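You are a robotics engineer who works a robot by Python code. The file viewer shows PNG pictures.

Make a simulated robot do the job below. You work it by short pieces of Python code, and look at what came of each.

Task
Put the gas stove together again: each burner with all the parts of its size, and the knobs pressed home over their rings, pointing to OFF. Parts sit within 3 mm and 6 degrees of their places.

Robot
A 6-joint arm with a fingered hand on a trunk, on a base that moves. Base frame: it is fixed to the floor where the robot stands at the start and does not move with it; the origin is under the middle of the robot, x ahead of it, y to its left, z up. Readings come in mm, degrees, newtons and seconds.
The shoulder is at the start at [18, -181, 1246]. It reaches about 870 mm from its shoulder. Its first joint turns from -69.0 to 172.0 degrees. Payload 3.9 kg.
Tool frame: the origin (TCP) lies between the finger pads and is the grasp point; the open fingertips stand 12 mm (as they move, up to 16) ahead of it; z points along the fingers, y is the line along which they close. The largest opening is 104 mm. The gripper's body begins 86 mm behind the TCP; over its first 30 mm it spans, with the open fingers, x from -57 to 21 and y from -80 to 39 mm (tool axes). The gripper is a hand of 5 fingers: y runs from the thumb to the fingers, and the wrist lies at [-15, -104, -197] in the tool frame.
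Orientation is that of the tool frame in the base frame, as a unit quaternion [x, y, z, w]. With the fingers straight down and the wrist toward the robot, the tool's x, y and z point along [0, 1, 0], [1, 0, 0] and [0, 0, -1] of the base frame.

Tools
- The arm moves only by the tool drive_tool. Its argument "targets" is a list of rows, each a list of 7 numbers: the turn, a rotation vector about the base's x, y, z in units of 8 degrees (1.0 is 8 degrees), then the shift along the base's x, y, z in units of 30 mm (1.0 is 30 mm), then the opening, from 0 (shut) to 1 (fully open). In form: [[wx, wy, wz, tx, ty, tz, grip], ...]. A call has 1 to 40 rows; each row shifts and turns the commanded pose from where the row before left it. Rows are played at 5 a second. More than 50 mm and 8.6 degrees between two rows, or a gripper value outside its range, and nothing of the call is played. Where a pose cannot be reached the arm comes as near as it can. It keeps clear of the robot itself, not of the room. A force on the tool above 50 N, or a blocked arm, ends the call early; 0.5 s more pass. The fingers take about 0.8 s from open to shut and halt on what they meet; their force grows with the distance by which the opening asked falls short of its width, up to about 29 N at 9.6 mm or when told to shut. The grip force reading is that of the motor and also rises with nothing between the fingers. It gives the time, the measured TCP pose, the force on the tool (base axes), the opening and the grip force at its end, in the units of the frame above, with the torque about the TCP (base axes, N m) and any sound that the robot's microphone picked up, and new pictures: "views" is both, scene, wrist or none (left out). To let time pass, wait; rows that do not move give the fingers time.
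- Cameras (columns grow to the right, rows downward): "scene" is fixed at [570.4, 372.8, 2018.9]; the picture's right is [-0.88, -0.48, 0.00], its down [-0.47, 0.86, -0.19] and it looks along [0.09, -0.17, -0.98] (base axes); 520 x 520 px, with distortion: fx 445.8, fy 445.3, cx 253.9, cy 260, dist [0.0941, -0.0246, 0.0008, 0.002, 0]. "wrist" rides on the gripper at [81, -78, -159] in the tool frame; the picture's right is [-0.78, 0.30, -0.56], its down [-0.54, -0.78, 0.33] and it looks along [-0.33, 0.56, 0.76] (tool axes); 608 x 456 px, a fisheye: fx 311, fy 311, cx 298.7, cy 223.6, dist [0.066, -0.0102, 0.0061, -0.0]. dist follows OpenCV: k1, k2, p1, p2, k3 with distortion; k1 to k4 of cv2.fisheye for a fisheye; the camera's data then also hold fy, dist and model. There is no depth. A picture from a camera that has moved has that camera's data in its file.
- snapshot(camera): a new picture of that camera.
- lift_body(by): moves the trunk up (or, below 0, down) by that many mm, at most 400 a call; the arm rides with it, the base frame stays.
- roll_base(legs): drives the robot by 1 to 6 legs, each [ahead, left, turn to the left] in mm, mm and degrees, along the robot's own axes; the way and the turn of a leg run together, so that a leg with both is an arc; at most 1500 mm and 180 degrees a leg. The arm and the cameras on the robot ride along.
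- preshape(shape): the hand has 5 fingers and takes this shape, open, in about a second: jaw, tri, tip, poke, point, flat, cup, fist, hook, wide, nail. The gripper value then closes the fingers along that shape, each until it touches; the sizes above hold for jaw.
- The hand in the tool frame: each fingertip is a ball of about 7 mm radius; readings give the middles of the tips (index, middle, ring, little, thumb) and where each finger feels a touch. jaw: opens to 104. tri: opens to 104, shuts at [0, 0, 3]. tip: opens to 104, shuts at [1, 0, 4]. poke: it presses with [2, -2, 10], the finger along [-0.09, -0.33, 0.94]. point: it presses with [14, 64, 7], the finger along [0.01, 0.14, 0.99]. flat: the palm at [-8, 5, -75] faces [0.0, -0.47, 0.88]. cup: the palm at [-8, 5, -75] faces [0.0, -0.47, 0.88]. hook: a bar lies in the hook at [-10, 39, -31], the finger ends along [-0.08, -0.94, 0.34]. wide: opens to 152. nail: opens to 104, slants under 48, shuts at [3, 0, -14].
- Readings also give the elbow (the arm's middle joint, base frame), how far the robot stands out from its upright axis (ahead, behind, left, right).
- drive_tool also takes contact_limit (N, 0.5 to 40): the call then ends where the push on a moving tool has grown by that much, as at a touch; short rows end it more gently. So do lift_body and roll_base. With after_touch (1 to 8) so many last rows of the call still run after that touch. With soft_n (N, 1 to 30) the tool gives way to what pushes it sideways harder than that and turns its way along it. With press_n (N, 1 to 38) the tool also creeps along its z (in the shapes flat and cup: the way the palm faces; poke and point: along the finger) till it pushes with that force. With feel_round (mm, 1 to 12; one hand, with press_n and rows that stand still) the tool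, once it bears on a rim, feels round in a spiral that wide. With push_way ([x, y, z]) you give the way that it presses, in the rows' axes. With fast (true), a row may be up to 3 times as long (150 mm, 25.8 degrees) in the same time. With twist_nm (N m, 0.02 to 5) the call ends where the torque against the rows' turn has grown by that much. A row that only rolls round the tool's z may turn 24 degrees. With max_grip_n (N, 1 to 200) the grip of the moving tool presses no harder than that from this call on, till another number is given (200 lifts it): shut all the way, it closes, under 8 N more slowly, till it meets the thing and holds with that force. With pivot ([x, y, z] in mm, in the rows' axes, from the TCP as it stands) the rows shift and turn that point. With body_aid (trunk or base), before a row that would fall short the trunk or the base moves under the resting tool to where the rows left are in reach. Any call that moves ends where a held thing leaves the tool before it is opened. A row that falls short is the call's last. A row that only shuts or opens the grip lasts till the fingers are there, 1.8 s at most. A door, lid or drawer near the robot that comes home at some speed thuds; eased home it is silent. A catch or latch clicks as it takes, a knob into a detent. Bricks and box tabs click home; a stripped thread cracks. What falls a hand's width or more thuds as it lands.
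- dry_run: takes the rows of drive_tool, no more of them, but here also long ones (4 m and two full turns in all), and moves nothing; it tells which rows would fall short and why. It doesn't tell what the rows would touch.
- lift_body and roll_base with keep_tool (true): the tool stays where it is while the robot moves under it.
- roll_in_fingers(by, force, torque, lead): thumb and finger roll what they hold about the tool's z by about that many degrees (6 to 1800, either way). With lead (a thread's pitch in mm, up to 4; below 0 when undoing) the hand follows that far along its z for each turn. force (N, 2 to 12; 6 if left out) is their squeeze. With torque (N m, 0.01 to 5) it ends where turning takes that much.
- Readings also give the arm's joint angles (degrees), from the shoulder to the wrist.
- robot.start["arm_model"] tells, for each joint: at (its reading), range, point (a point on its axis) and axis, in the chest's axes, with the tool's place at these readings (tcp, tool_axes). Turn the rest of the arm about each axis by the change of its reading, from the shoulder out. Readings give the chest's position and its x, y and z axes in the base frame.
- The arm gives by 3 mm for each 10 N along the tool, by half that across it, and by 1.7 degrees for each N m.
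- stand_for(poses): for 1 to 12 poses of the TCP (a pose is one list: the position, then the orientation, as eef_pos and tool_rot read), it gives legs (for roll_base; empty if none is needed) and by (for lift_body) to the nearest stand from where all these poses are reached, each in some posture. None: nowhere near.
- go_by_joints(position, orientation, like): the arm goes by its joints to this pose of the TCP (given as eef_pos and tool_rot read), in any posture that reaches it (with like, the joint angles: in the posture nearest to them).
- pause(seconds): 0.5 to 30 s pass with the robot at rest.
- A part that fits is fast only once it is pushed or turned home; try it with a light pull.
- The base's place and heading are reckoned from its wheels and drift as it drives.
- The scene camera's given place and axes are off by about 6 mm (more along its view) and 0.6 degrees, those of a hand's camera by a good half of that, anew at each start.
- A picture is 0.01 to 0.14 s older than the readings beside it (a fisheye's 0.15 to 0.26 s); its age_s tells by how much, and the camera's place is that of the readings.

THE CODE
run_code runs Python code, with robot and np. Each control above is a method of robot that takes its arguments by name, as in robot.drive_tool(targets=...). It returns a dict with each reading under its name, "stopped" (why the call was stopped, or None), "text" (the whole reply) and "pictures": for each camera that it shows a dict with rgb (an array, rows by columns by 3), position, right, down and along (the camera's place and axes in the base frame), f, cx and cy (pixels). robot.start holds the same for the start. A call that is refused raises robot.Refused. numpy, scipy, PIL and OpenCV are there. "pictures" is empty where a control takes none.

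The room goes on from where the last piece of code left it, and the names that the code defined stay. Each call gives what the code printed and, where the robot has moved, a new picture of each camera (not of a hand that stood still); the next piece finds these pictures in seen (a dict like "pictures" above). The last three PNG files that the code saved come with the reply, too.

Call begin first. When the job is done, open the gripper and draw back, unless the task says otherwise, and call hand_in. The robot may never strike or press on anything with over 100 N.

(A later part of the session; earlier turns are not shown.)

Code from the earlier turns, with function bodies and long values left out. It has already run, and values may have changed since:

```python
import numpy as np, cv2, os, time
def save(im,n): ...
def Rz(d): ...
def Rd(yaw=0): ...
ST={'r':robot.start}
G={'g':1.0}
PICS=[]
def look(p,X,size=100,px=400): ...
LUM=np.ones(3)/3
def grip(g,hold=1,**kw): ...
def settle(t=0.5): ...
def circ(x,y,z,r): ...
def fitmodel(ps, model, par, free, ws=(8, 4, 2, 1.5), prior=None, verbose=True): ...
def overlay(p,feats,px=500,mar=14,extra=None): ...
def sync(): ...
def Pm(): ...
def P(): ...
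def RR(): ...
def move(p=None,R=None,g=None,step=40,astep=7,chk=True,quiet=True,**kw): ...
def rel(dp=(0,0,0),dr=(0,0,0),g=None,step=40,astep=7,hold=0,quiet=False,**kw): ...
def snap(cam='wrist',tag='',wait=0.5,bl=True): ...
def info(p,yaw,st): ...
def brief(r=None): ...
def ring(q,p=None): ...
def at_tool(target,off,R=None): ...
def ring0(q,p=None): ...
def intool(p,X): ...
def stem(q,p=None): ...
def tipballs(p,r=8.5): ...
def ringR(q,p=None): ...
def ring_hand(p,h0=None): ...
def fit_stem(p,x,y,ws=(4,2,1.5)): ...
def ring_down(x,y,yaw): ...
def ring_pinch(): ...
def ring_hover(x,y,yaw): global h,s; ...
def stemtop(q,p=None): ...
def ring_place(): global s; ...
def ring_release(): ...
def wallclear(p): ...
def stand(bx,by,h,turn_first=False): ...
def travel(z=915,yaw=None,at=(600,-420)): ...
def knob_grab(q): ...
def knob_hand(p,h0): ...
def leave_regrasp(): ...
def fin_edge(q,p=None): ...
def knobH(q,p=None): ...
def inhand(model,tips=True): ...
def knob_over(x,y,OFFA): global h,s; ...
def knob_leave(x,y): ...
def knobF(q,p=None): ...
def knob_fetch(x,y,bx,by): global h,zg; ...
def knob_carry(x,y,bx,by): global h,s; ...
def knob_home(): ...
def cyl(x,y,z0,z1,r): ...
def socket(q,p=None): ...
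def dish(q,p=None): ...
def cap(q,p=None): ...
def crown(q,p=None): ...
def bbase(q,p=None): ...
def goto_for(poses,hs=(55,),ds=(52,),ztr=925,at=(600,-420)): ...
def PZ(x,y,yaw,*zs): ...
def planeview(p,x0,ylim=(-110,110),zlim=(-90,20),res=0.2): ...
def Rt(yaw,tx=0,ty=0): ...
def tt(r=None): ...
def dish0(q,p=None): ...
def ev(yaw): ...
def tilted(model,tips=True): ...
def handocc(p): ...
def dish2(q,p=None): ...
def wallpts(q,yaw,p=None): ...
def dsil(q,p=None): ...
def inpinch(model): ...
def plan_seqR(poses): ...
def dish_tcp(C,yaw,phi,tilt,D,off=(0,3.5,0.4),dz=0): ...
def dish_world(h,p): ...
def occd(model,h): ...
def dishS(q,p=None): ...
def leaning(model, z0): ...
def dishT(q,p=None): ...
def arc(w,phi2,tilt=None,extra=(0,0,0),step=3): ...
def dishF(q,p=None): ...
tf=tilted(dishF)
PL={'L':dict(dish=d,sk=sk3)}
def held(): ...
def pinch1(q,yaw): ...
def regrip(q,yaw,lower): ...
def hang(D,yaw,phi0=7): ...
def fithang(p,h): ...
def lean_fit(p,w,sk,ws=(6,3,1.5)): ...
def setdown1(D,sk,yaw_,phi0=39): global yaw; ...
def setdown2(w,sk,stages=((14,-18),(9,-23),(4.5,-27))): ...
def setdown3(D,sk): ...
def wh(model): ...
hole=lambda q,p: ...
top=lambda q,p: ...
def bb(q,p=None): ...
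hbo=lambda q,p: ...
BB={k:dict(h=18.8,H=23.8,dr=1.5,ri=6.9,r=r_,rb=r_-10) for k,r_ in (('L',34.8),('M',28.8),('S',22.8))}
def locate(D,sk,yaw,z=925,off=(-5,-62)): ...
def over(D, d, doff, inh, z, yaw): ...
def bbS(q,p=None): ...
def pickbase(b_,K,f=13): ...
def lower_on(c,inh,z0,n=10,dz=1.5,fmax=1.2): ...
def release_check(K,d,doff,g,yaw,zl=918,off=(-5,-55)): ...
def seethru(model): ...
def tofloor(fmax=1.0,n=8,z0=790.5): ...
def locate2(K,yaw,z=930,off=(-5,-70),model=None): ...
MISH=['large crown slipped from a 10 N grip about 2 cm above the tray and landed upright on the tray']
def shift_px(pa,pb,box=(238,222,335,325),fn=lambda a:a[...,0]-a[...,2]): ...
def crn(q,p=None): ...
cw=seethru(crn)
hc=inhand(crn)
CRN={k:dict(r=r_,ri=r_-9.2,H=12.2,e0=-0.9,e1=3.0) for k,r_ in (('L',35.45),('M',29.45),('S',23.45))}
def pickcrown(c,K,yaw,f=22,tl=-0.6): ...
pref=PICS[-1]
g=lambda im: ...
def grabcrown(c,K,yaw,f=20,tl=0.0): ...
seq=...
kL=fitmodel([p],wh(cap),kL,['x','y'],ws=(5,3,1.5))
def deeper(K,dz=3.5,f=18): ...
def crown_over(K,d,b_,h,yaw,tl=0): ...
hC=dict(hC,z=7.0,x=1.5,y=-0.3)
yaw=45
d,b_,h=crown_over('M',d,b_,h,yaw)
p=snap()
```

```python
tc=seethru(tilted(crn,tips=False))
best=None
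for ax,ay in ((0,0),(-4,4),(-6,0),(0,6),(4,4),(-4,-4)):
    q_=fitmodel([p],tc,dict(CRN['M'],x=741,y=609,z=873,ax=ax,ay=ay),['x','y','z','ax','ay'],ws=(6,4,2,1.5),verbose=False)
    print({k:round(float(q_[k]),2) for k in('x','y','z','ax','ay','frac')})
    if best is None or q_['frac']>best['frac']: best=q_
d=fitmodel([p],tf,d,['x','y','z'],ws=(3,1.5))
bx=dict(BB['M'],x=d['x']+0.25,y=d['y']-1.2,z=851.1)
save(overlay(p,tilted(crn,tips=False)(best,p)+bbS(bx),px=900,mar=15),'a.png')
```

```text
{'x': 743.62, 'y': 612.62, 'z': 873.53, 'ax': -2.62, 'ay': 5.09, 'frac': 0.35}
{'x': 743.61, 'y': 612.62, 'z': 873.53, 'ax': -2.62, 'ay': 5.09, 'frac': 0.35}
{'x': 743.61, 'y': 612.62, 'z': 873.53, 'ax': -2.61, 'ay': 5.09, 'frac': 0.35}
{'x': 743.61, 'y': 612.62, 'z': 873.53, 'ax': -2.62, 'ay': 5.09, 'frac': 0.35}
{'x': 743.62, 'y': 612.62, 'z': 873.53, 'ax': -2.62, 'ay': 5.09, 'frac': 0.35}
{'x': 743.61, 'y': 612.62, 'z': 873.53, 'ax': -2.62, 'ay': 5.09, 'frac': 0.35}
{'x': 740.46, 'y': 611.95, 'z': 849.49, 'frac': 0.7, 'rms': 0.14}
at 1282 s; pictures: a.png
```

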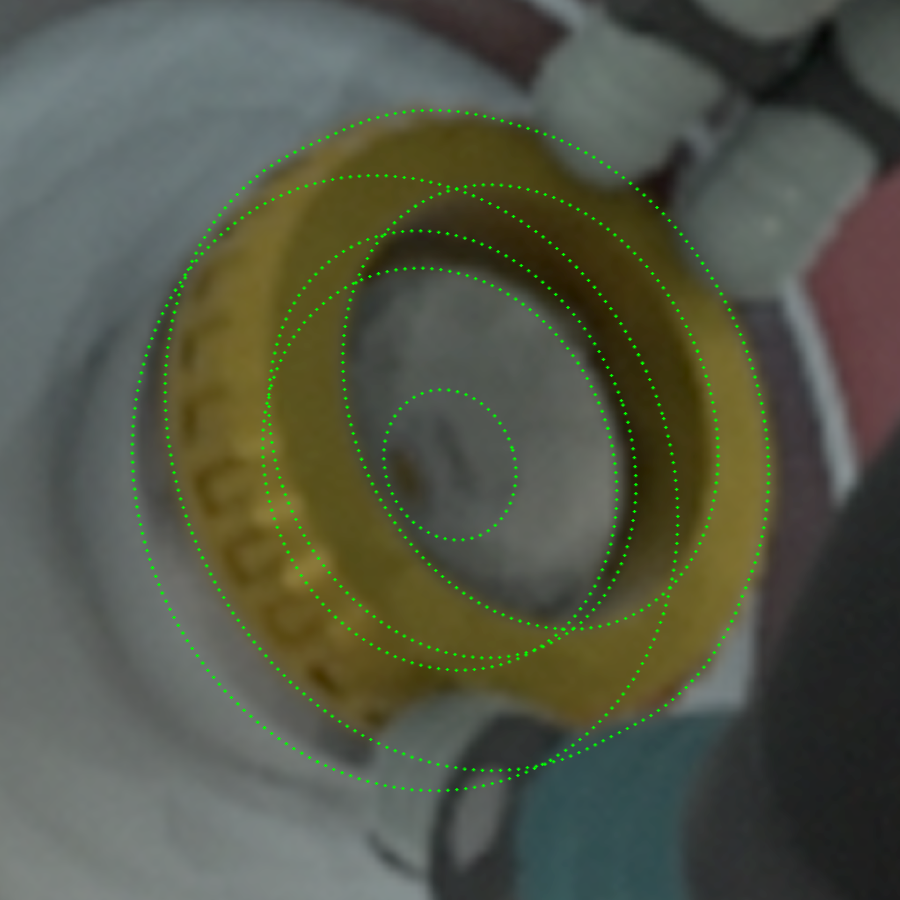

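```python
rel([0,0,2.6],step=1.5,quiet=True); settle(); tt(); print(ST['r']['mean force'])
for k in range(3):
    rel([-1.4,-0.9,0],step=1,quiet=True); settle(); tt(); print(Pm(),ST['r']['mean force'])
    if not held(): break
sync(); p=snap()
q_=fitmodel([p],tc,dict(best,x=741.5,y=611,z=871.5,ax=-1,ay=2),['x','y','z','ax','ay'],ws=(6,4,2,1.5))
d=fitmodel([p],tf,d,['x','y','z'],ws=(3,1.5))
save(np.hstack([overlay(p,tilted(crn,tips=False)(q_,p),px=700,mar=25),g(look(p,[d['x'],d['y'],872],100,700))]),'a.png')
```

```text
z 887.3 Fz 3.5 gap 45.2 gf 18.0 I(32.7,4.2|27.5,7.3) M(29.1,3.7|26.8,9.0) R(-3.8,-66.5|-) L(-4.5,-70.2|-) T(-31.9,3.0|-26.9,4.3) 
[-1.55, -0.7, 3.5]
  z 888.5 Fz 2.7 gap 45.1 gf 18.5 I(32.7,4.2|27.8,7.8) M(30.5,3.9|27.9,10.2) R(-3.8,-66.5|-) L(-4.5,-70.2|-) T(-31.2,2.5|-26.7,4.3) 
[745.3 606.6 888.5] [0.79, 0.39, 2.7]
  z 890.0 Fz 3.47 gap 44.3 gf 18.1 I(28.8,3.2|29.9,10.5) M(31.3,4.0|28.6,11.1) R(-3.8,-66.5|-) L(-4.5,-70.2|-) T(-29.7,1.6|-25.9,2.6) 
[745.9 605.4 890. ] [0.82, 0.18, 3.47]
  z 890.5 Fz 5.3 gap 43.4 gf 18.2 I(30.3,3.4|29.7,9.7) M(30.2,4.6|30.2,12.1) R(-3.8,-66.5|-) L(-4.5,-70.2|-) T(-30.0,3.1|-25.3,3.6) 
[742.6 604.7 890.5] [1.72, 0.94, 5.3]
{'x': 741.31, 'y': 611.43, 'z': 873.82, 'ax': -7.35, 'ay': 4.41, 'frac': 0.41, 'rms': 0.3}
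{'x': 739.03, 'y': 610.08, 'z': 848.74, 'frac': 0.71, 'rms': 0.15}
at 1288 s; pictures: scene, wrist, a.png
```

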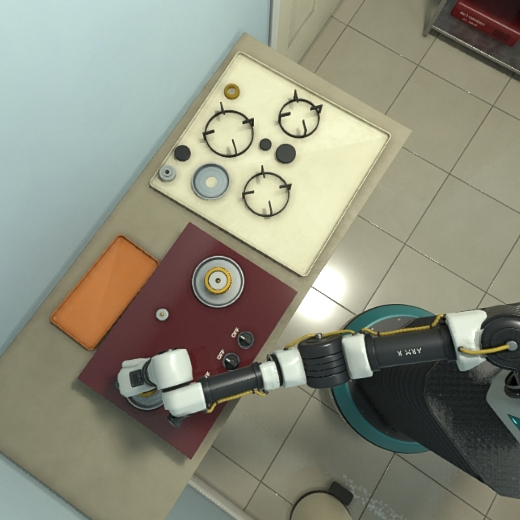

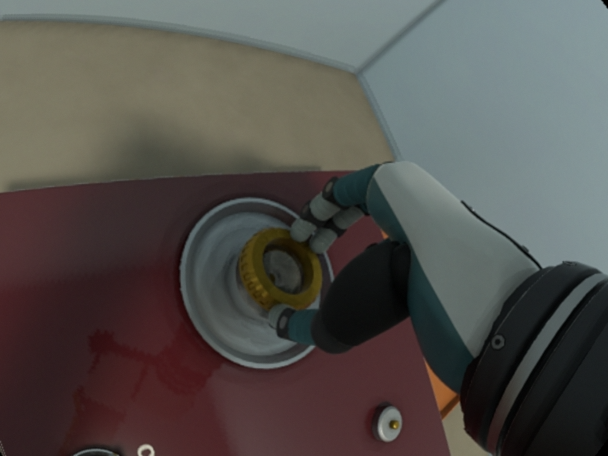

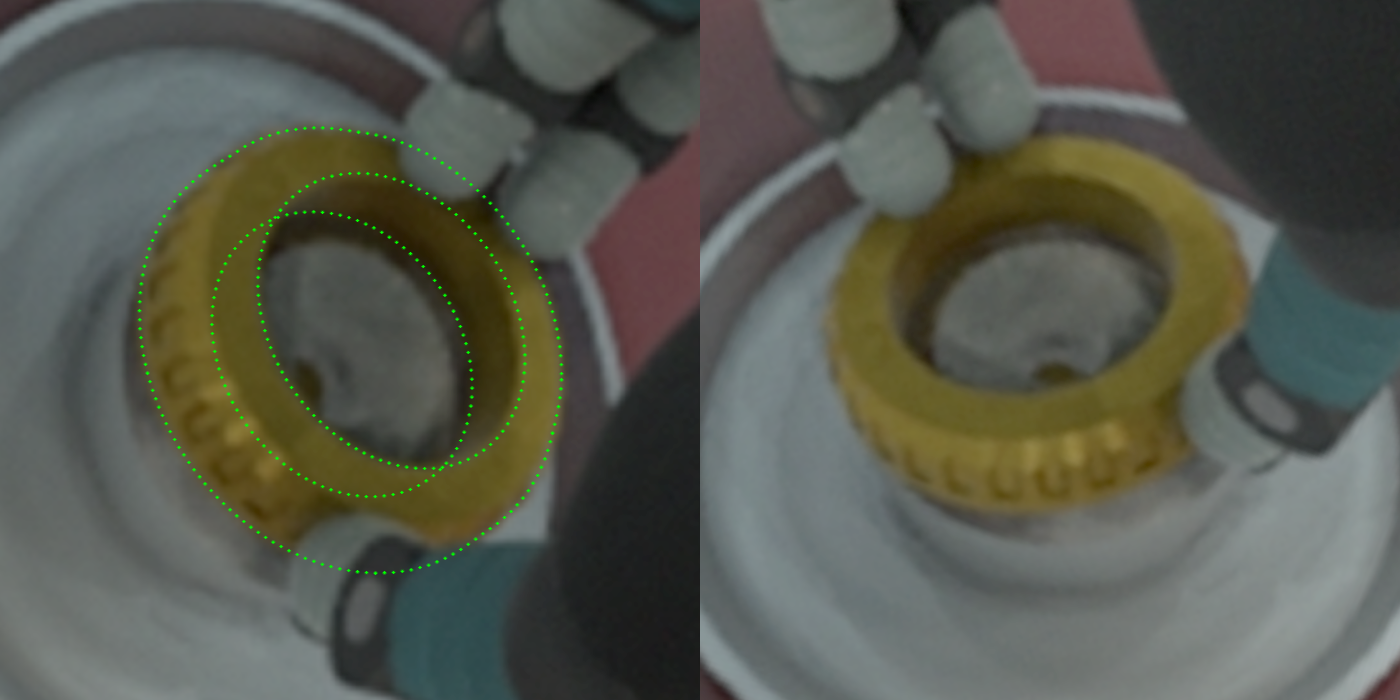

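```python
rel([0,0,2.5],g=0.72,step=3,hold=2,quiet=True); settle(); sync(); tt()
rel([0,0,25],step=8,quiet=True)
move(np.array([d['x'],d['y'],925])+Rz(yaw)@[-5,-50,0],Rd(yaw),step=15); p=snap()
d=fitmodel([p],tf,d,['x','y','z'],ws=(4,2,1.5))
q_=fitmodel([p],tc,dict(CRN['M'],x=d['x']+0.5,y=d['y']-0.5,z=d['z']+21.5,ax=0,ay=0),['x','y','z','ax','ay'],ws=(5,3,2,1.5))
b_=fitmodel([p],lambda q,p:bbS(q)[:1],dict(BB['M'],x=d['x']+0.25,y=d['y']-1.2,z=d['z']+2.1),['x','y'],ws=(3,2,1.5))
save(np.hstack([overlay(p,tf(d,p)+tilted(crn,tips=False)(q_,p)+bbS(b_)[:1],px=750,mar=15),g(look(p,[d['x'],d['y'],872],100,750))]),'a.png')
```

```text
z 888.2 Fz -0.08 gap 74.3 gf 0.0 I(45.0,4.4|-) M(44.6,3.9|-) R(-5.7,-56.1|-) L(-8.5,-63.2|-) T(-46.1,3.4|-) 
{'x': 739.12, 'y': 609.43, 'z': 848.99, 'frac': 1.0, 'rms': 0.11}
{'x': 742.24, 'y': 611.28, 'z': 871.36, 'ax': -3.87, 'ay': 3.74, 'frac': 0.59, 'rms': 0.31}
{'x': 739.02, 'y': 608.44, 'frac': 0.95, 'rms': 0.27}
at 1293 s; pictures: scene, wrist, a.png
```

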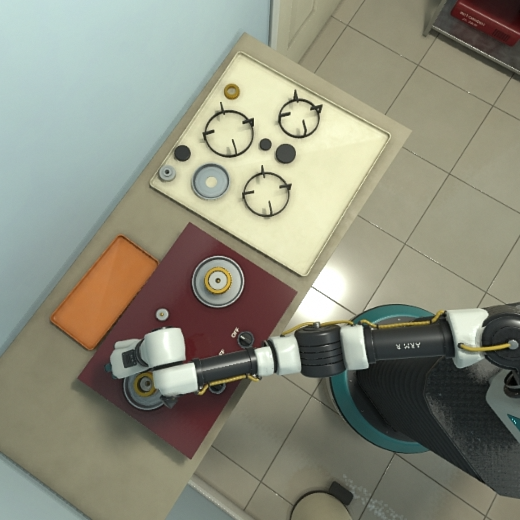

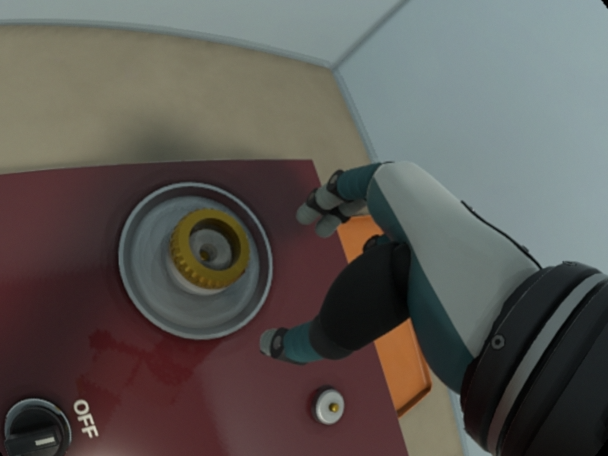

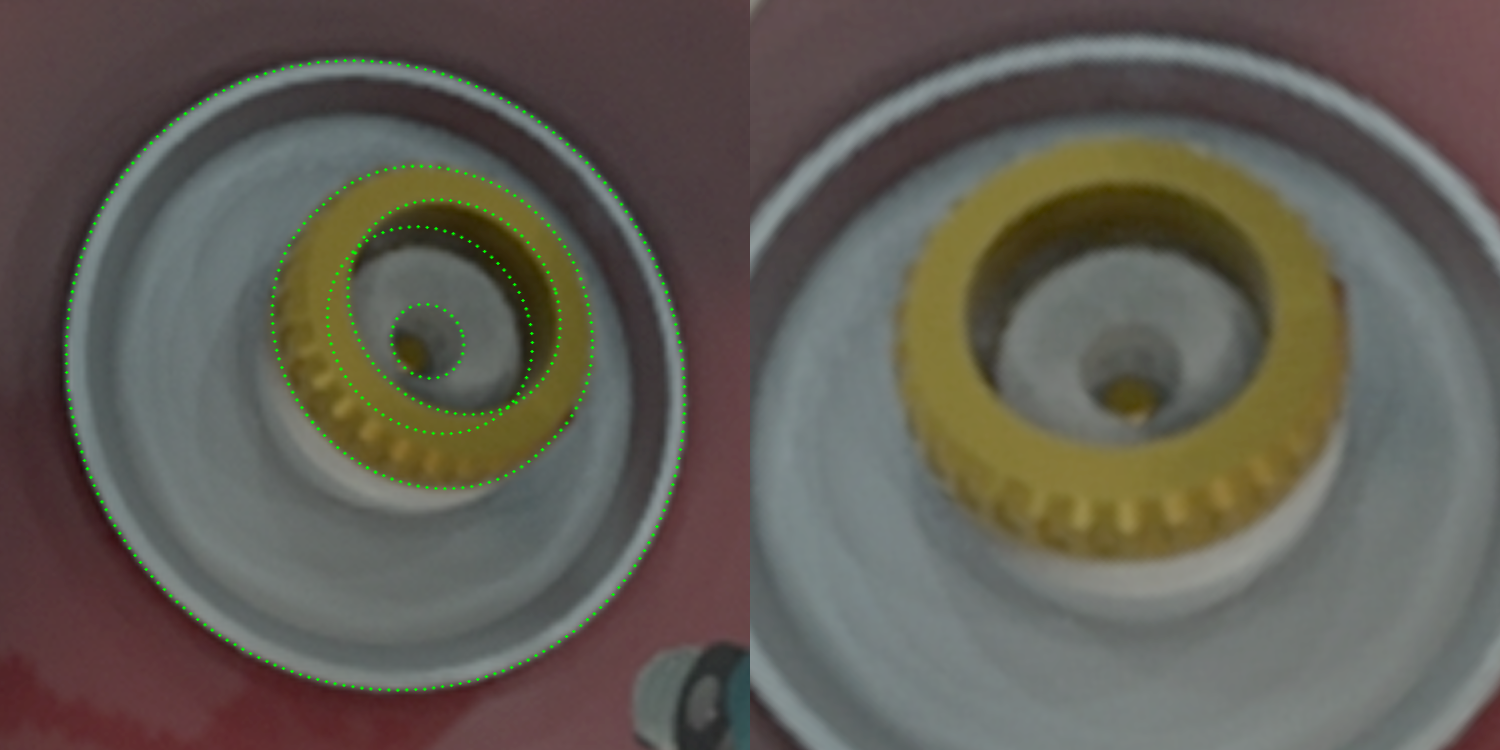

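```python
cc=np.array([q_['x'],q_['y'],0]); bc=np.array([b_['x'],b_['y'],0]); u=(bc-cc)/np.linalg.norm(bc-cc); print(u)
move(cc+3*u+[0,0,900],Rd(42),step=15); move(cc+3*u+[0,0,879.5],step=5,contact_limit=4); settle(); tt()
assert not ST['r'].get('touch')
rel(5*u,step=2,quiet=True); ims=[]
for k in range(7):
    rel(1.1*u,step=1.1,quiet=True); p=snap(); f=np.array(ST['r']['mean force'])
    q2=fitmodel([p],tc,q_,['x','y','z','ax','ay'],ws=(4,2,1.5),verbose=False); q_=q2
    print(((P()-cc)@u).round(1),f,{k:round(float(q2[k]),2) for k in('x','y','z','ax','ay','frac')},ST['r'].get('touch'))
    ims.append(g(look(p,bc+[0,0,872],100,400)))
    if np.hypot(q2['ax'],q2['ay'])<2 and q2['frac']>0.25 or -f@u>2: break
save(np.hstack(ims[-4:]),'a.png')
```

```text
[-0.75 -0.66  0.  ]
  z 878.4 Fz -0.13 gap 74.3 gf 0.0 I(45.0,4.4|-) M(44.6,3.9|-) R(-6.9,-55.4|-) L(-8.5,-63.2|-) T(-46.1,3.4|-) 
9.3 [-0.12  0.28  0.16] {'x': 743.27, 'y': 610.88, 'z': 873.04, 'ax': -4.41, 'ay': 4.03, 'frac': 0.37} None
10.5 [-0.05  0.43 -0.05] {'x': 742.82, 'y': 611.12, 'z': 872.54, 'ax': -4.01, 'ay': 3.75, 'frac': 0.37} None
11.0 [0.21 0.3  0.22] {'x': 742.43, 'y': 611.23, 'z': 873.15, 'ax': -4.3, 'ay': 4.16, 'frac': 0.38} None
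12.3 [-0.1  -0.08  0.31] {'x': 740.61, 'y': 609.04, 'z': 869.92, 'ax': 0.48, 'ay': -1.2, 'frac': 0.38} None
at 1302 s; pictures: scene, wrist, a.png
```

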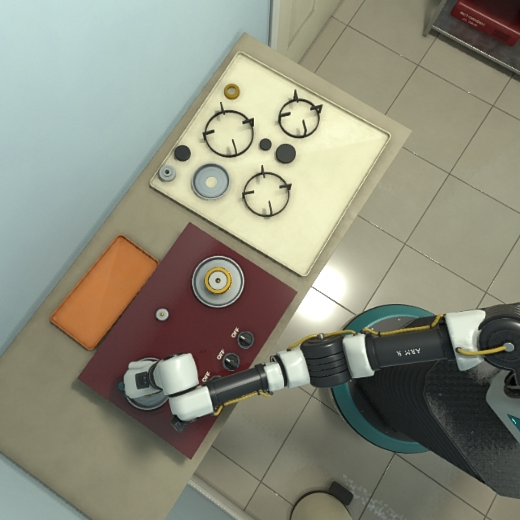

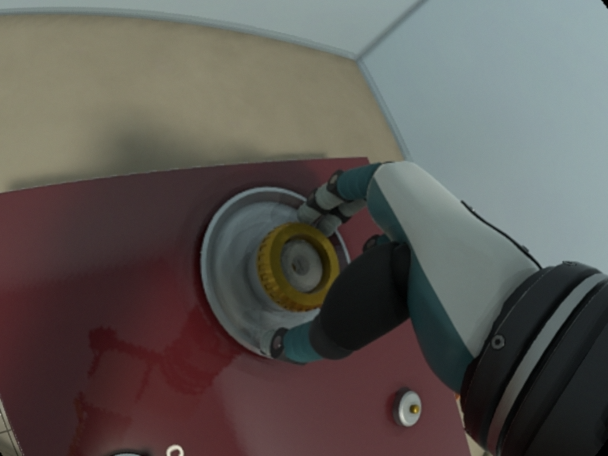

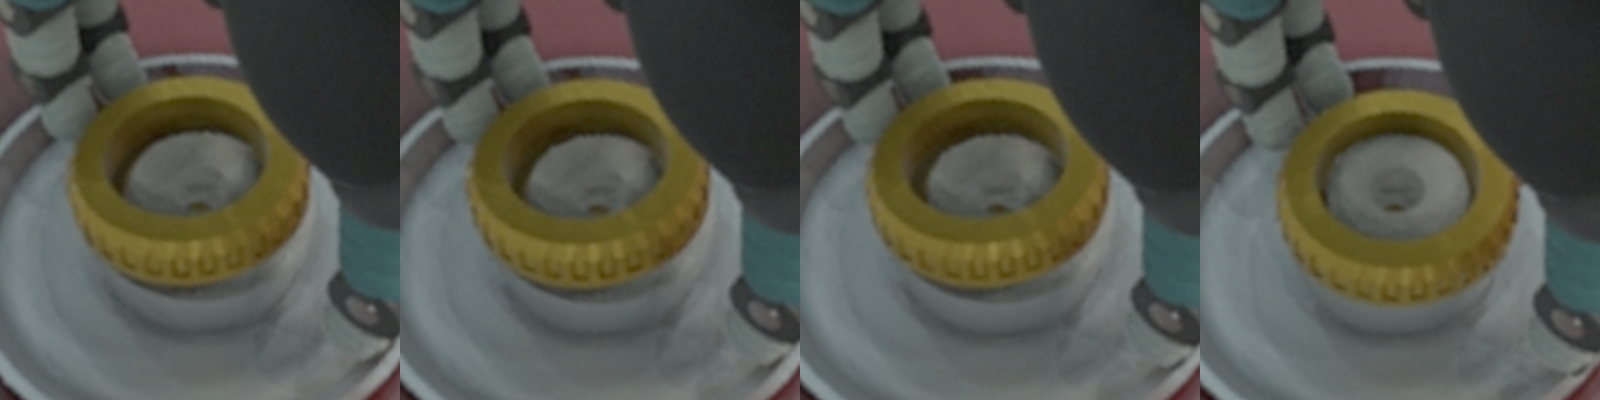

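```python
MISH.append('medium crown crept in the grip on the second carry and landed askew on its base; nudged into place')
rel(-6*u,step=3,quiet=True); rel([0,0,25],step=8,quiet=True)
move(np.array([d['x'],d['y'],925])+Rz(yaw)@[-5,-50,0],Rd(yaw),step=15); p=snap()
d=fitmodel([p],tf,d,['x','y','z'],ws=(4,2,1.5))
q_=fitmodel([p],tc,dict(CRN['M'],x=d['x']+0.5,y=d['y']-0.5,z=d['z']+20.9,ax=0,ay=0),['x','y','z','ax','ay'],ws=(5,3,2,1.5))
b_=fitmodel([p],lambda q,p:bbS(q)[:1],dict(BB['M'],x=d['x']+0.25,y=d['y']-1.2,z=d['z']+2.1),['x','y'],ws=(3,2,1.5))
PL['M'].update(dish=d,base=b_,crown=q_)
save(np.hstack([overlay(p,tf(d,p)+tilted(crn,tips=False)(q_,p)+bbS(b_)[:1],px=750,mar=15),g(look(p,[d['x'],d['y'],872],100,750))]),'a.png')
for st in ([20,80,36,52],[40,80,36,52],[40,110,33,52],[60,100,35,52],[50,130,30,52]):
    print(st,[info([x,y,z],y_,st) for x,y,z,y_ in ((757,-135,786,-35),(757,-135,786,-50),(750,-100,900,-20),(725,297,891,20),(725,297,891,35))])
```

```text
{'x': 739.14, 'y': 610.46, 'z': 848.79, 'frac': 1.0, 'rms': 0.12}
{'x': 739.61, 'y': 609.32, 'z': 868.22, 'ax': 0.71, 'ay': -0.41, 'frac': 0.6, 'rms': 0.28}
{'x': 738.95, 'y': 609.37, 'frac': 1.0, 'rms': 0.17}
[20, 80, 36, 52] [((39, 92), [359, -150, 957]), ((33, 88), [374, -117, 957]), ((28, 75), [373, -187, 991]), ((21, 102), [364, 120, 1001]), ((24, 102), [374, 106, 1001])]
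[40, 80, 36, 52] [((37, 94), [364, -170, 953]), ((30, 93), [378, -135, 949]), ((27, 65), [382, -211, 997]), ((19, 114), [369, 120, 986]), ((22, 115), [380, 105, 986])]
[40, 110, 33, 52] [((39, 95), [358, -146, 954]), ((32, 92), [373, -113, 952]), ((28, 71), [372, -186, 992]), ((18, 119), [364, 134, 981]), ((22, 119), [376, 119, 981])]
[60, 100, 35, 52] [((37, 90), [367, -181, 958]), ((28, 93), [380, -145, 948]), ((30, 48), [385, -234, 1021]), ((18, 129), [373, 130, 967]), ((22, 130), [385, 113, 967])]
[50, 130, 30, 52] [((40, 98), [357, -132, 950]), ((33, 95), [372, -100, 949]), ((28, 76), [370, -169, 984]), ((16, 125), [362, 146, 975]), ((19, 124), [374, 130, 975])]
at 1305 s; pictures: scene, wrist, a.png
```

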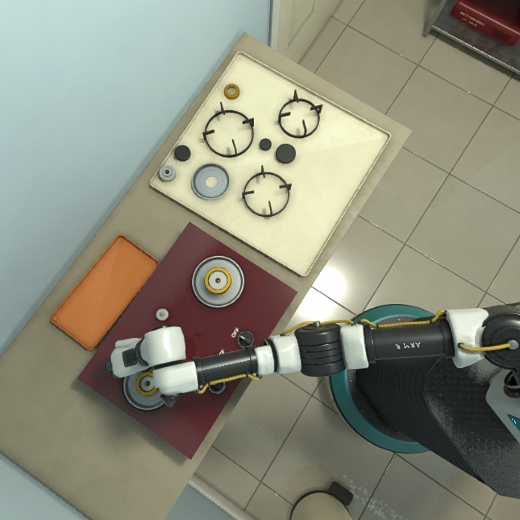

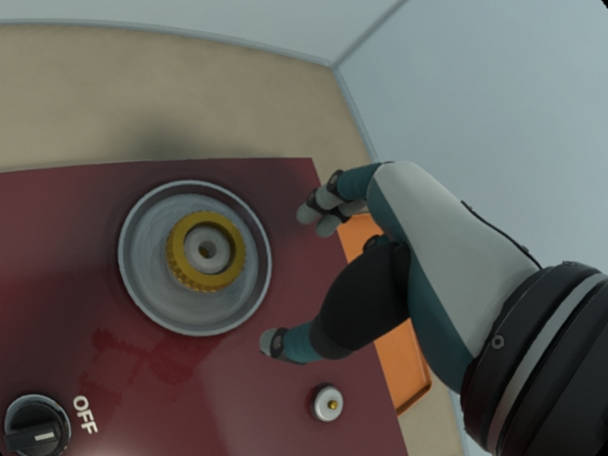

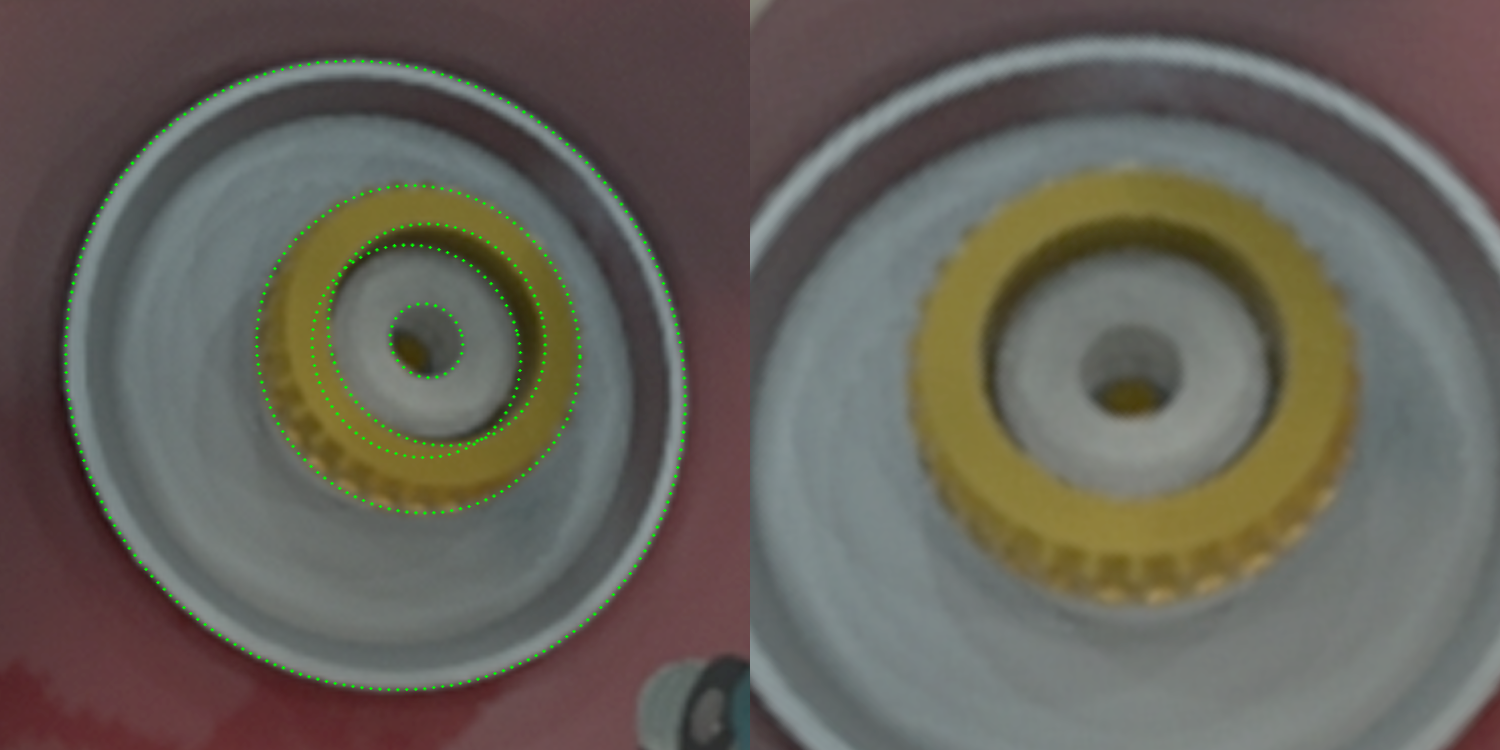

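```python
travel(940,at=(640,-400)); stand(20,80,36,True)
yawB=30
d,p=locate2('L',yawB,z=930,off=(-5,-55))
cr=fitmodel([p],cw,dict(CRN['L'],x=d['x']-0.2,y=d['y'],z=d['z']+20.9),['x','y'],ws=(3,2,1.5))
b_=fitmodel([p],lambda q,p:bbS(q)[:1],dict(BB['L'],x=d['x']-0.6,y=d['y']-0.1,z=d['z']+2.1),['x','y'],ws=(3,2,1.5))
PL['L'].update(dish=d,base=b_,crown=cr)
def capm(q,p=None):
    x,y,z=q['x'],q['y'],q['z']
    return [dict(c=[np.vstack([cyl(x,y,z+q['h0'],z+q['h1'],q['r']),circ(x,y,z+q['H'],q['r']-q['e'])])],pol=q.get('pol',LUM),thr=q.get('thr',4))]
CAP={k:dict(r=r_,h0=4.5,h1=11,H=15,e=3.5) for k,r_ in (('L',30),('M',24),('S',18))}
yaw=-35
move([745,-60,925],Rd(-15),g=0.69,step=25,astep=6); move([757,-135,850],Rd(yaw),step=25,astep=6); pa=snap()
kL=fitmodel([pa],wh(capm),dict(CAP['L'],x=757,y=-135,z=774.0),['x','y'],ws=(14,7,3,1.5))
move([kL['x'],kL['y'],806],step=10); pb=snap()
kL=fitmodel([pb],wh(capm),kL,['x','y','r'],ws=(4,2,1.5))
save(np.hstack([overlay(pa,capm(kL),px=600,mar=30),overlay(pb,capm(kL),px=600,mar=30)]),'a.png')
```

```text
base [18.4 76.7 35.8] t 1311.3 p [771.8, 129.0, 940.5] e [ 0.1 -0.4 30.8] F [-0.4, 0.7, 0.3] gap 74.4 gf 0.1  
{'x': 722.9, 'y': 298.84, 'z': 849.37, 'frac': 1.0, 'rms': 0.1}
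{'x': 722.6, 'y': 298.73, 'frac': 0.49, 'rms': 0.43}
{'x': 722.16, 'y': 298.76, 'frac': 1.0, 'rms': 0.15}
{'x': 758.2, 'y': -134.35, 'frac': 0.83, 'rms': 0.31}
{'x': 758.72, 'y': -133.94, 'r': 30.17, 'frac': 0.63, 'rms': 0.25}
at 1322 s; pictures: scene, wrist, a.png
```

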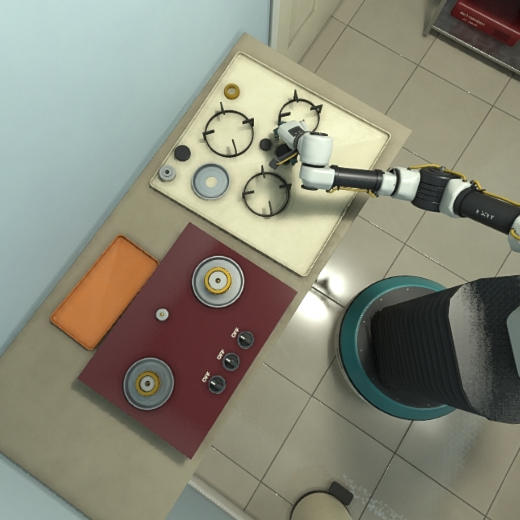

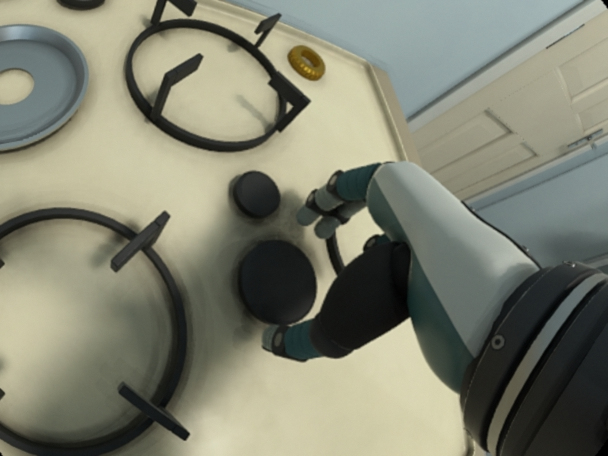

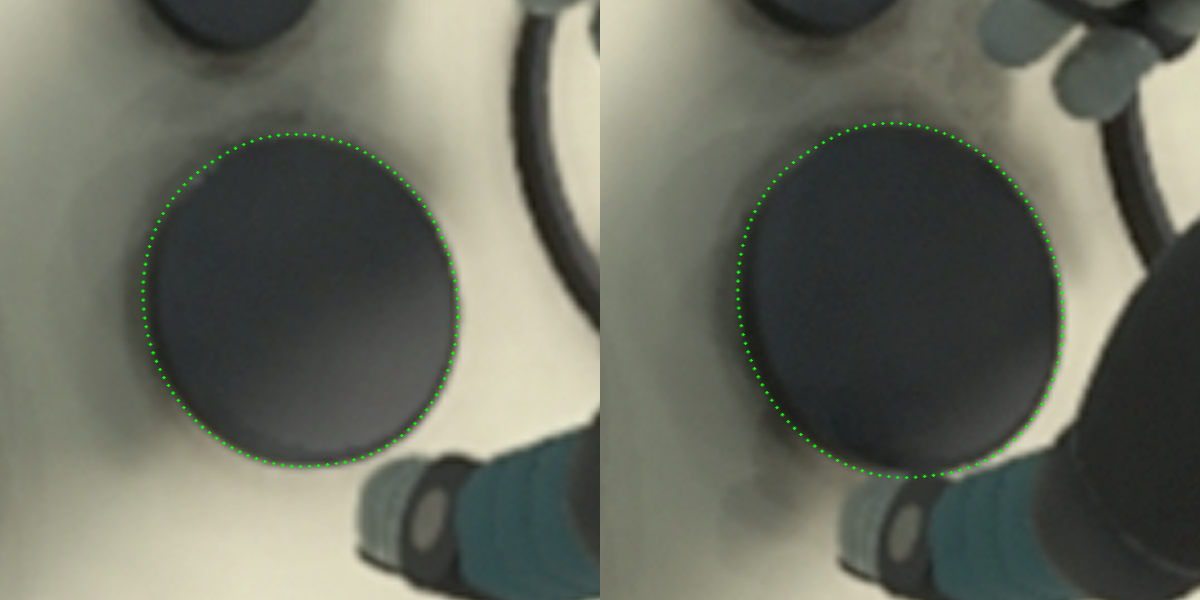

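```python
hk=inhand(capm); hko=lambda q,p:[dict(f,occ=f['occ']+handocc(p)) for f in hk(q,p)]
move([kL['x'],kL['y'],795],step=4)
F=tofloor(fmax=1.2,z0=789); assert Pm()[2]<790
grip(0.35,hold=3,max_grip_n=6); settle(); tt(); g0=ST['r']['finger_gap']
grip((g0-3)/104,hold=3,max_grip_n=200); settle(); tt(); print(G['g'])
```

```text
z 786.6 Fz 1.24 gap 71.4 gf 0.1 I(43.1,4.7|-) M(42.9,4.1|43.5,11.9) R(-6.9,-55.4|-) L(-8.5,-63.2|-) T(-43.4,3.8|-) 
t 1328.8 p [758.8, -133.8, 785.9] e [  0.2   0.2 -35.1] F [0.8, -0.6, 0.4] gap 53.3 gf 5.9  {'mean force': [0.21, 0.05, 1.31], 'touch': [[7.6, 27.4, 3.7], [-9.3, 29.7, 6.8], None, None, [-0.1, -29.7, 4.0]]}
  z 785.9 Fz 0.32 gap 53.3 gf 6.1 I(32.7,4.1|28.4,3.8) M(32.4,3.9|30.2,6.7) R(-6.7,-65.3|-) L(-6.2,-70.1|-) T(-35.7,3.3|-30.3,3.3) 
t 1330.1 p [758.7, -133.6, 785.8] e [  0.2   0.2 -35.1] F [0.1, -0.9, 1.1] gap 53.2 gf 8.7  {'mean force': [0.8, -0.86, 0.58], 'touch': [[7.4, 27.3, 3.4], [-8.3, 29.2, 5.5], None, None, [0.2, -30.9, 3.0]]}
  z 785.8 Fz 0.5 gap 53.2 gf 8.3 I(32.7,4.1|28.5,4.6) M(32.5,2.8|27.6,5.4) R(-4.8,-64.2|-) L(-4.4,-70.0|-) T(-35.7,3.3|-29.0,3.0) 
0.4836538461538461
at 1331 s; pictures: scene, wrist
```

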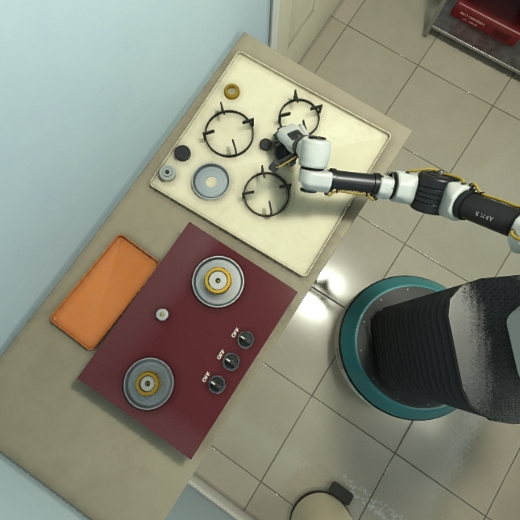

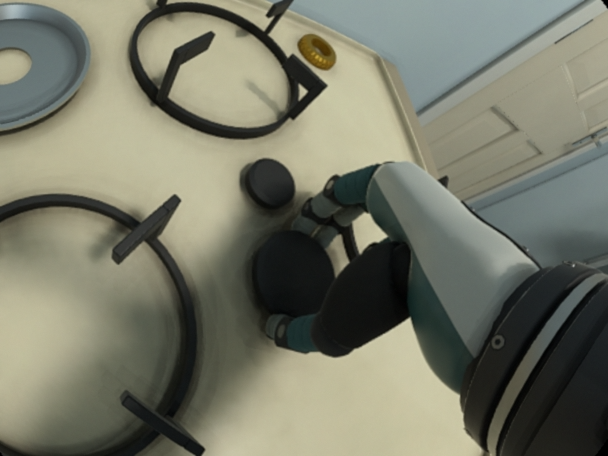

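```python
def capstate(p,h,verbose=True):
    q=fitmodel([p],hko,h,['x','y','z'],ws=(3,2,1.5),verbose=False)
    print('   in hand',{k:round(float(q[k]),2) for k in('x','y','z','frac')},shift_px(pref,p,box=(246,224,338,324),fn=lambda a:np.minimum(a.mean(2),70))); return q
grip(0.445,hold=3); pref=snap(); tt()
h=fitmodel([pref],hko,dict(CAP['L'],x=0,y=0.5,z=12,tx=0,ty=0),['x','y'],ws=(4,2,1.5))
rel([0,0,6.5],step=1.5,quiet=True); pref=snap(wait=1); tt(); assert held(); capstate(pref,h)
rel([-45,10,0],step=10,quiet=True)
for k in range(3):
    rel([-30,0,12],[0,0,12],step=15,astep=4,quiet=True); rel([30,0,-12],[0,0,-12],step=15,astep=4,quiet=True)
    p=snap(); tt(); assert held(); capstate(p,h)
save(np.hstack([overlay(pref,hk(h,pref),px=600,mar=20),overlay(p,hk(h,p),px=600,mar=20)]),'a.png')
```

```text
t 1331.8 p [758.7, -133.6, 786.2] e [  0.2   0.2 -35.1] F [0.0, -1.0, 1.1] gap 49.8 gf 12.0  {'mean force': [0.42, 0.16, 0.85], 'touch': [[7.4, 27.2, 4.0], [-7.9, 27.9, 4.8], None, None, [0.8, -29.9, 2.9]]}
  z 786.2 Fz 1.44 gap 50.7 gf 14.3 I(32.0,4.1|27.9,3.7) M(32.2,4.9|28.6,5.4) R(-4.8,-64.2|-) L(-4.4,-70.0|-) T(-36.6,3.3|-31.7,3.4) 
{'x': -0.33, 'y': 0.3, 'frac': 0.3, 'rms': 0.41}
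  z 791.8 Fz -1.68 gap 50.7 gf 13.0 I(32.0,4.1|27.8,4.8) M(32.2,4.9|27.2,3.6) R(-4.8,-64.2|-) L(-4.4,-70.0|-) T(-35.8,3.3|-31.0,2.8) 
   in hand {'x': -0.38, 'y': -0.3, 'z': 11.24, 'frac': 0.26} (array([-0.,  0.], dtype=float32), 1.0)
  z 791.6 Fz -1.71 gap 50.9 gf 13.5 I(32.0,4.1|27.3,4.4) M(31.9,3.5|26.8,4.9) R(-4.8,-64.2|-) L(-4.4,-70.0|-) T(-35.5,4.2|-30.8,3.5) 
   in hand {'x': -0.2, 'y': 0.1, 'z': 11.68, 'frac': 0.41} (array([ 0.23, -0.06], dtype=float32), 0.942)
  z 791.5 Fz -1.67 gap 50.2 gf 13.0 I(32.0,4.1|28.0,4.5) M(31.9,3.5|27.5,3.4) R(-4.8,-64.2|-) L(-4.4,-70.0|-) T(-36.3,3.4|-31.3,3.7) 
   in hand {'x': -0.99, 'y': 1.06, 'z': 13.48, 'frac': 0.4} (array([0.14, 0.21], dtype=float32), 0.931)
  z 791.2 Fz -1.2 gap 50.2 gf 12.3 I(32.0,4.1|28.2,4.5) M(31.9,3.5|28.3,4.2) R(-4.8,-64.2|-) L(-4.4,-70.0|-) T(-36.3,3.4|-30.6,4.2) 
   in hand {'x': -1.33, 'y': 1.4, 'z': 14.09, 'frac': 0.42} (array([0.26, 0.17], dtype=float32), 0.921)
at 1344 s; pictures: scene, wrist, a.png
```

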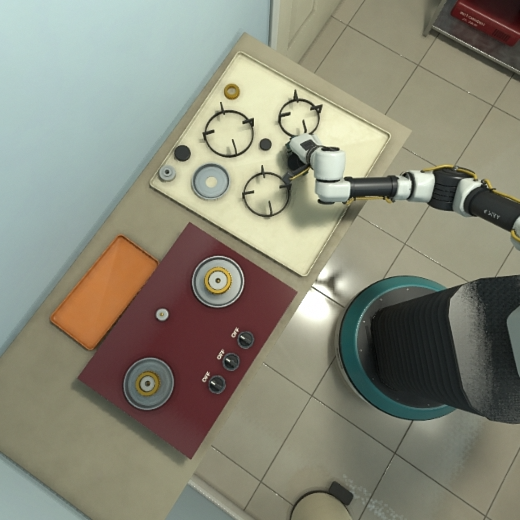

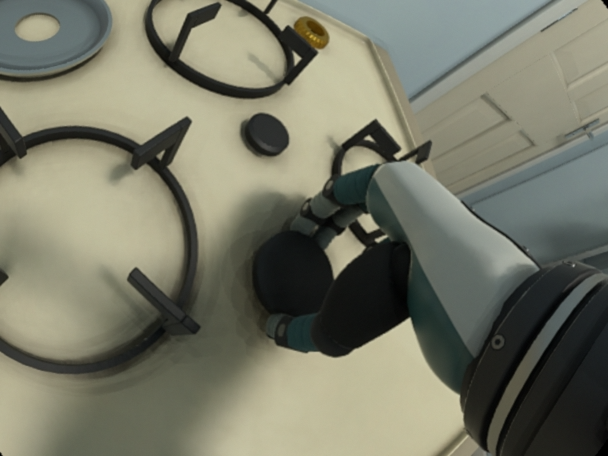

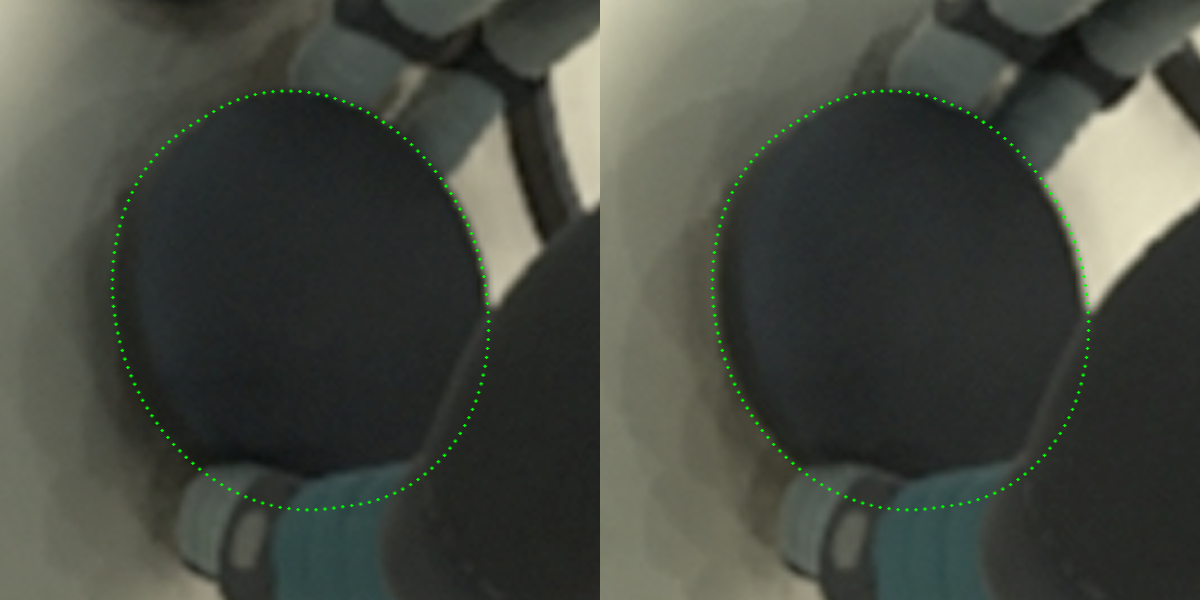

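```python
for k in range(9):
    rel([0,0,-0.8],step=1,quiet=True); settle(); print(P()[2].round(1),Pm()[2],ST['r']['mean force'],end=' '); tt()
    if ST['r']['mean force'][2]>0.3: break
p=snap(); capstate(p,h)
save(np.hstack([g(look(pref,pref['tcp']+pref['R']@[0,0,4],90,600)),g(look(PICS[-2],PICS[-2]['tcp']+PICS[-2]['R']@[0,0,4],90,600)),g(look(p,P()+RR()@[0,0,4],90,600))]),'a.png')
```

```text
790.7 790.7 [-0.35, 0.04, -1.74]   z 790.7 Fz -1.74 gap 50.4 gf 13.5 I(32.0,4.1|28.0,3.5) M(31.8,3.9|27.4,4.1) R(-4.8,-64.2|-) L(-4.4,-70.0|-) T(-35.6,2.9|-31.1,3.3) 
789.9 790.4 [0.14, -0.29, -2.02]   z 790.4 Fz -2.02 gap 50.5 gf 13.6 I(32.0,4.1|28.1,4.1) M(31.8,3.9|28.7,4.5) R(-4.8,-64.2|-) L(-4.4,-70.0|-) T(-35.6,2.9|-30.5,3.8) 
789.1 789.4 [0.09, -0.08, -1.94]   z 789.4 Fz -1.94 gap 50.5 gf 13.8 I(32.0,4.1|28.0,4.1) M(31.8,3.9|28.2,4.2) R(-4.8,-64.2|-) L(-4.4,-70.0|-) T(-35.6,2.9|-31.2,3.2) 
788.3 789.2 [0.25, -0.1, -1.9]   z 789.2 Fz -1.9 gap 50.5 gf 13.9 I(32.0,4.1|28.7,4.0) M(31.8,3.9|27.4,4.9) R(-4.8,-64.2|-) L(-4.4,-70.0|-) T(-35.6,3.2|-30.6,2.9) 
787.5 788.8 [0.17, 0.0, -2.09]   z 788.8 Fz -2.09 gap 50.5 gf 13.2 I(32.0,4.1|28.4,3.9) M(31.8,3.9|27.6,3.9) R(-4.8,-64.2|-) L(-4.4,-70.0|-) T(-35.6,3.2|-30.5,3.0) 
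786.7 788.2 [-0.33, 0.19, -1.52]   z 788.2 Fz -1.52 gap 50.5 gf 13.7 I(32.0,4.1|28.0,3.4) M(31.8,3.9|27.5,4.3) R(-4.8,-64.2|-) L(-4.4,-70.0|-) T(-35.6,3.2|-31.1,3.2) 
785.9 786.4 [0.33, 0.02, -1.63]   z 786.4 Fz -1.63 gap 50.5 gf 13.1 I(32.0,4.1|27.4,4.0) M(31.8,3.9|28.1,3.2) R(-4.8,-64.2|-) L(-4.4,-70.0|-) T(-35.6,3.2|-31.2,3.1) 
785.1 786.3 [0.74, 0.28, -0.11]   z 786.3 Fz -0.11 gap 51.1 gf 14.0 I(32.0,4.1|27.7,3.7) M(31.8,3.9|28.4,4.4) R(-4.8,-64.2|-) L(-4.4,-70.0|-) T(-35.6,3.2|-30.7,3.3) 
784.3 786.3 [0.03, -0.17, 0.43]   z 786.3 Fz 0.43 gap 51.1 gf 13.9 I(32.0,4.1|27.9,3.7) M(31.8,3.9|27.7,3.6) R(-4.8,-64.2|-) L(-4.4,-70.0|-) T(-35.6,3.2|-31.2,2.7) 
   in hand {'x': -0.6, 'y': 0.12, 'z': 11.45, 'frac': 0.39} (array([0.74, 0.05], dtype=float32), 0.942)
at 1354 s; pictures: scene, wrist, a.png
```

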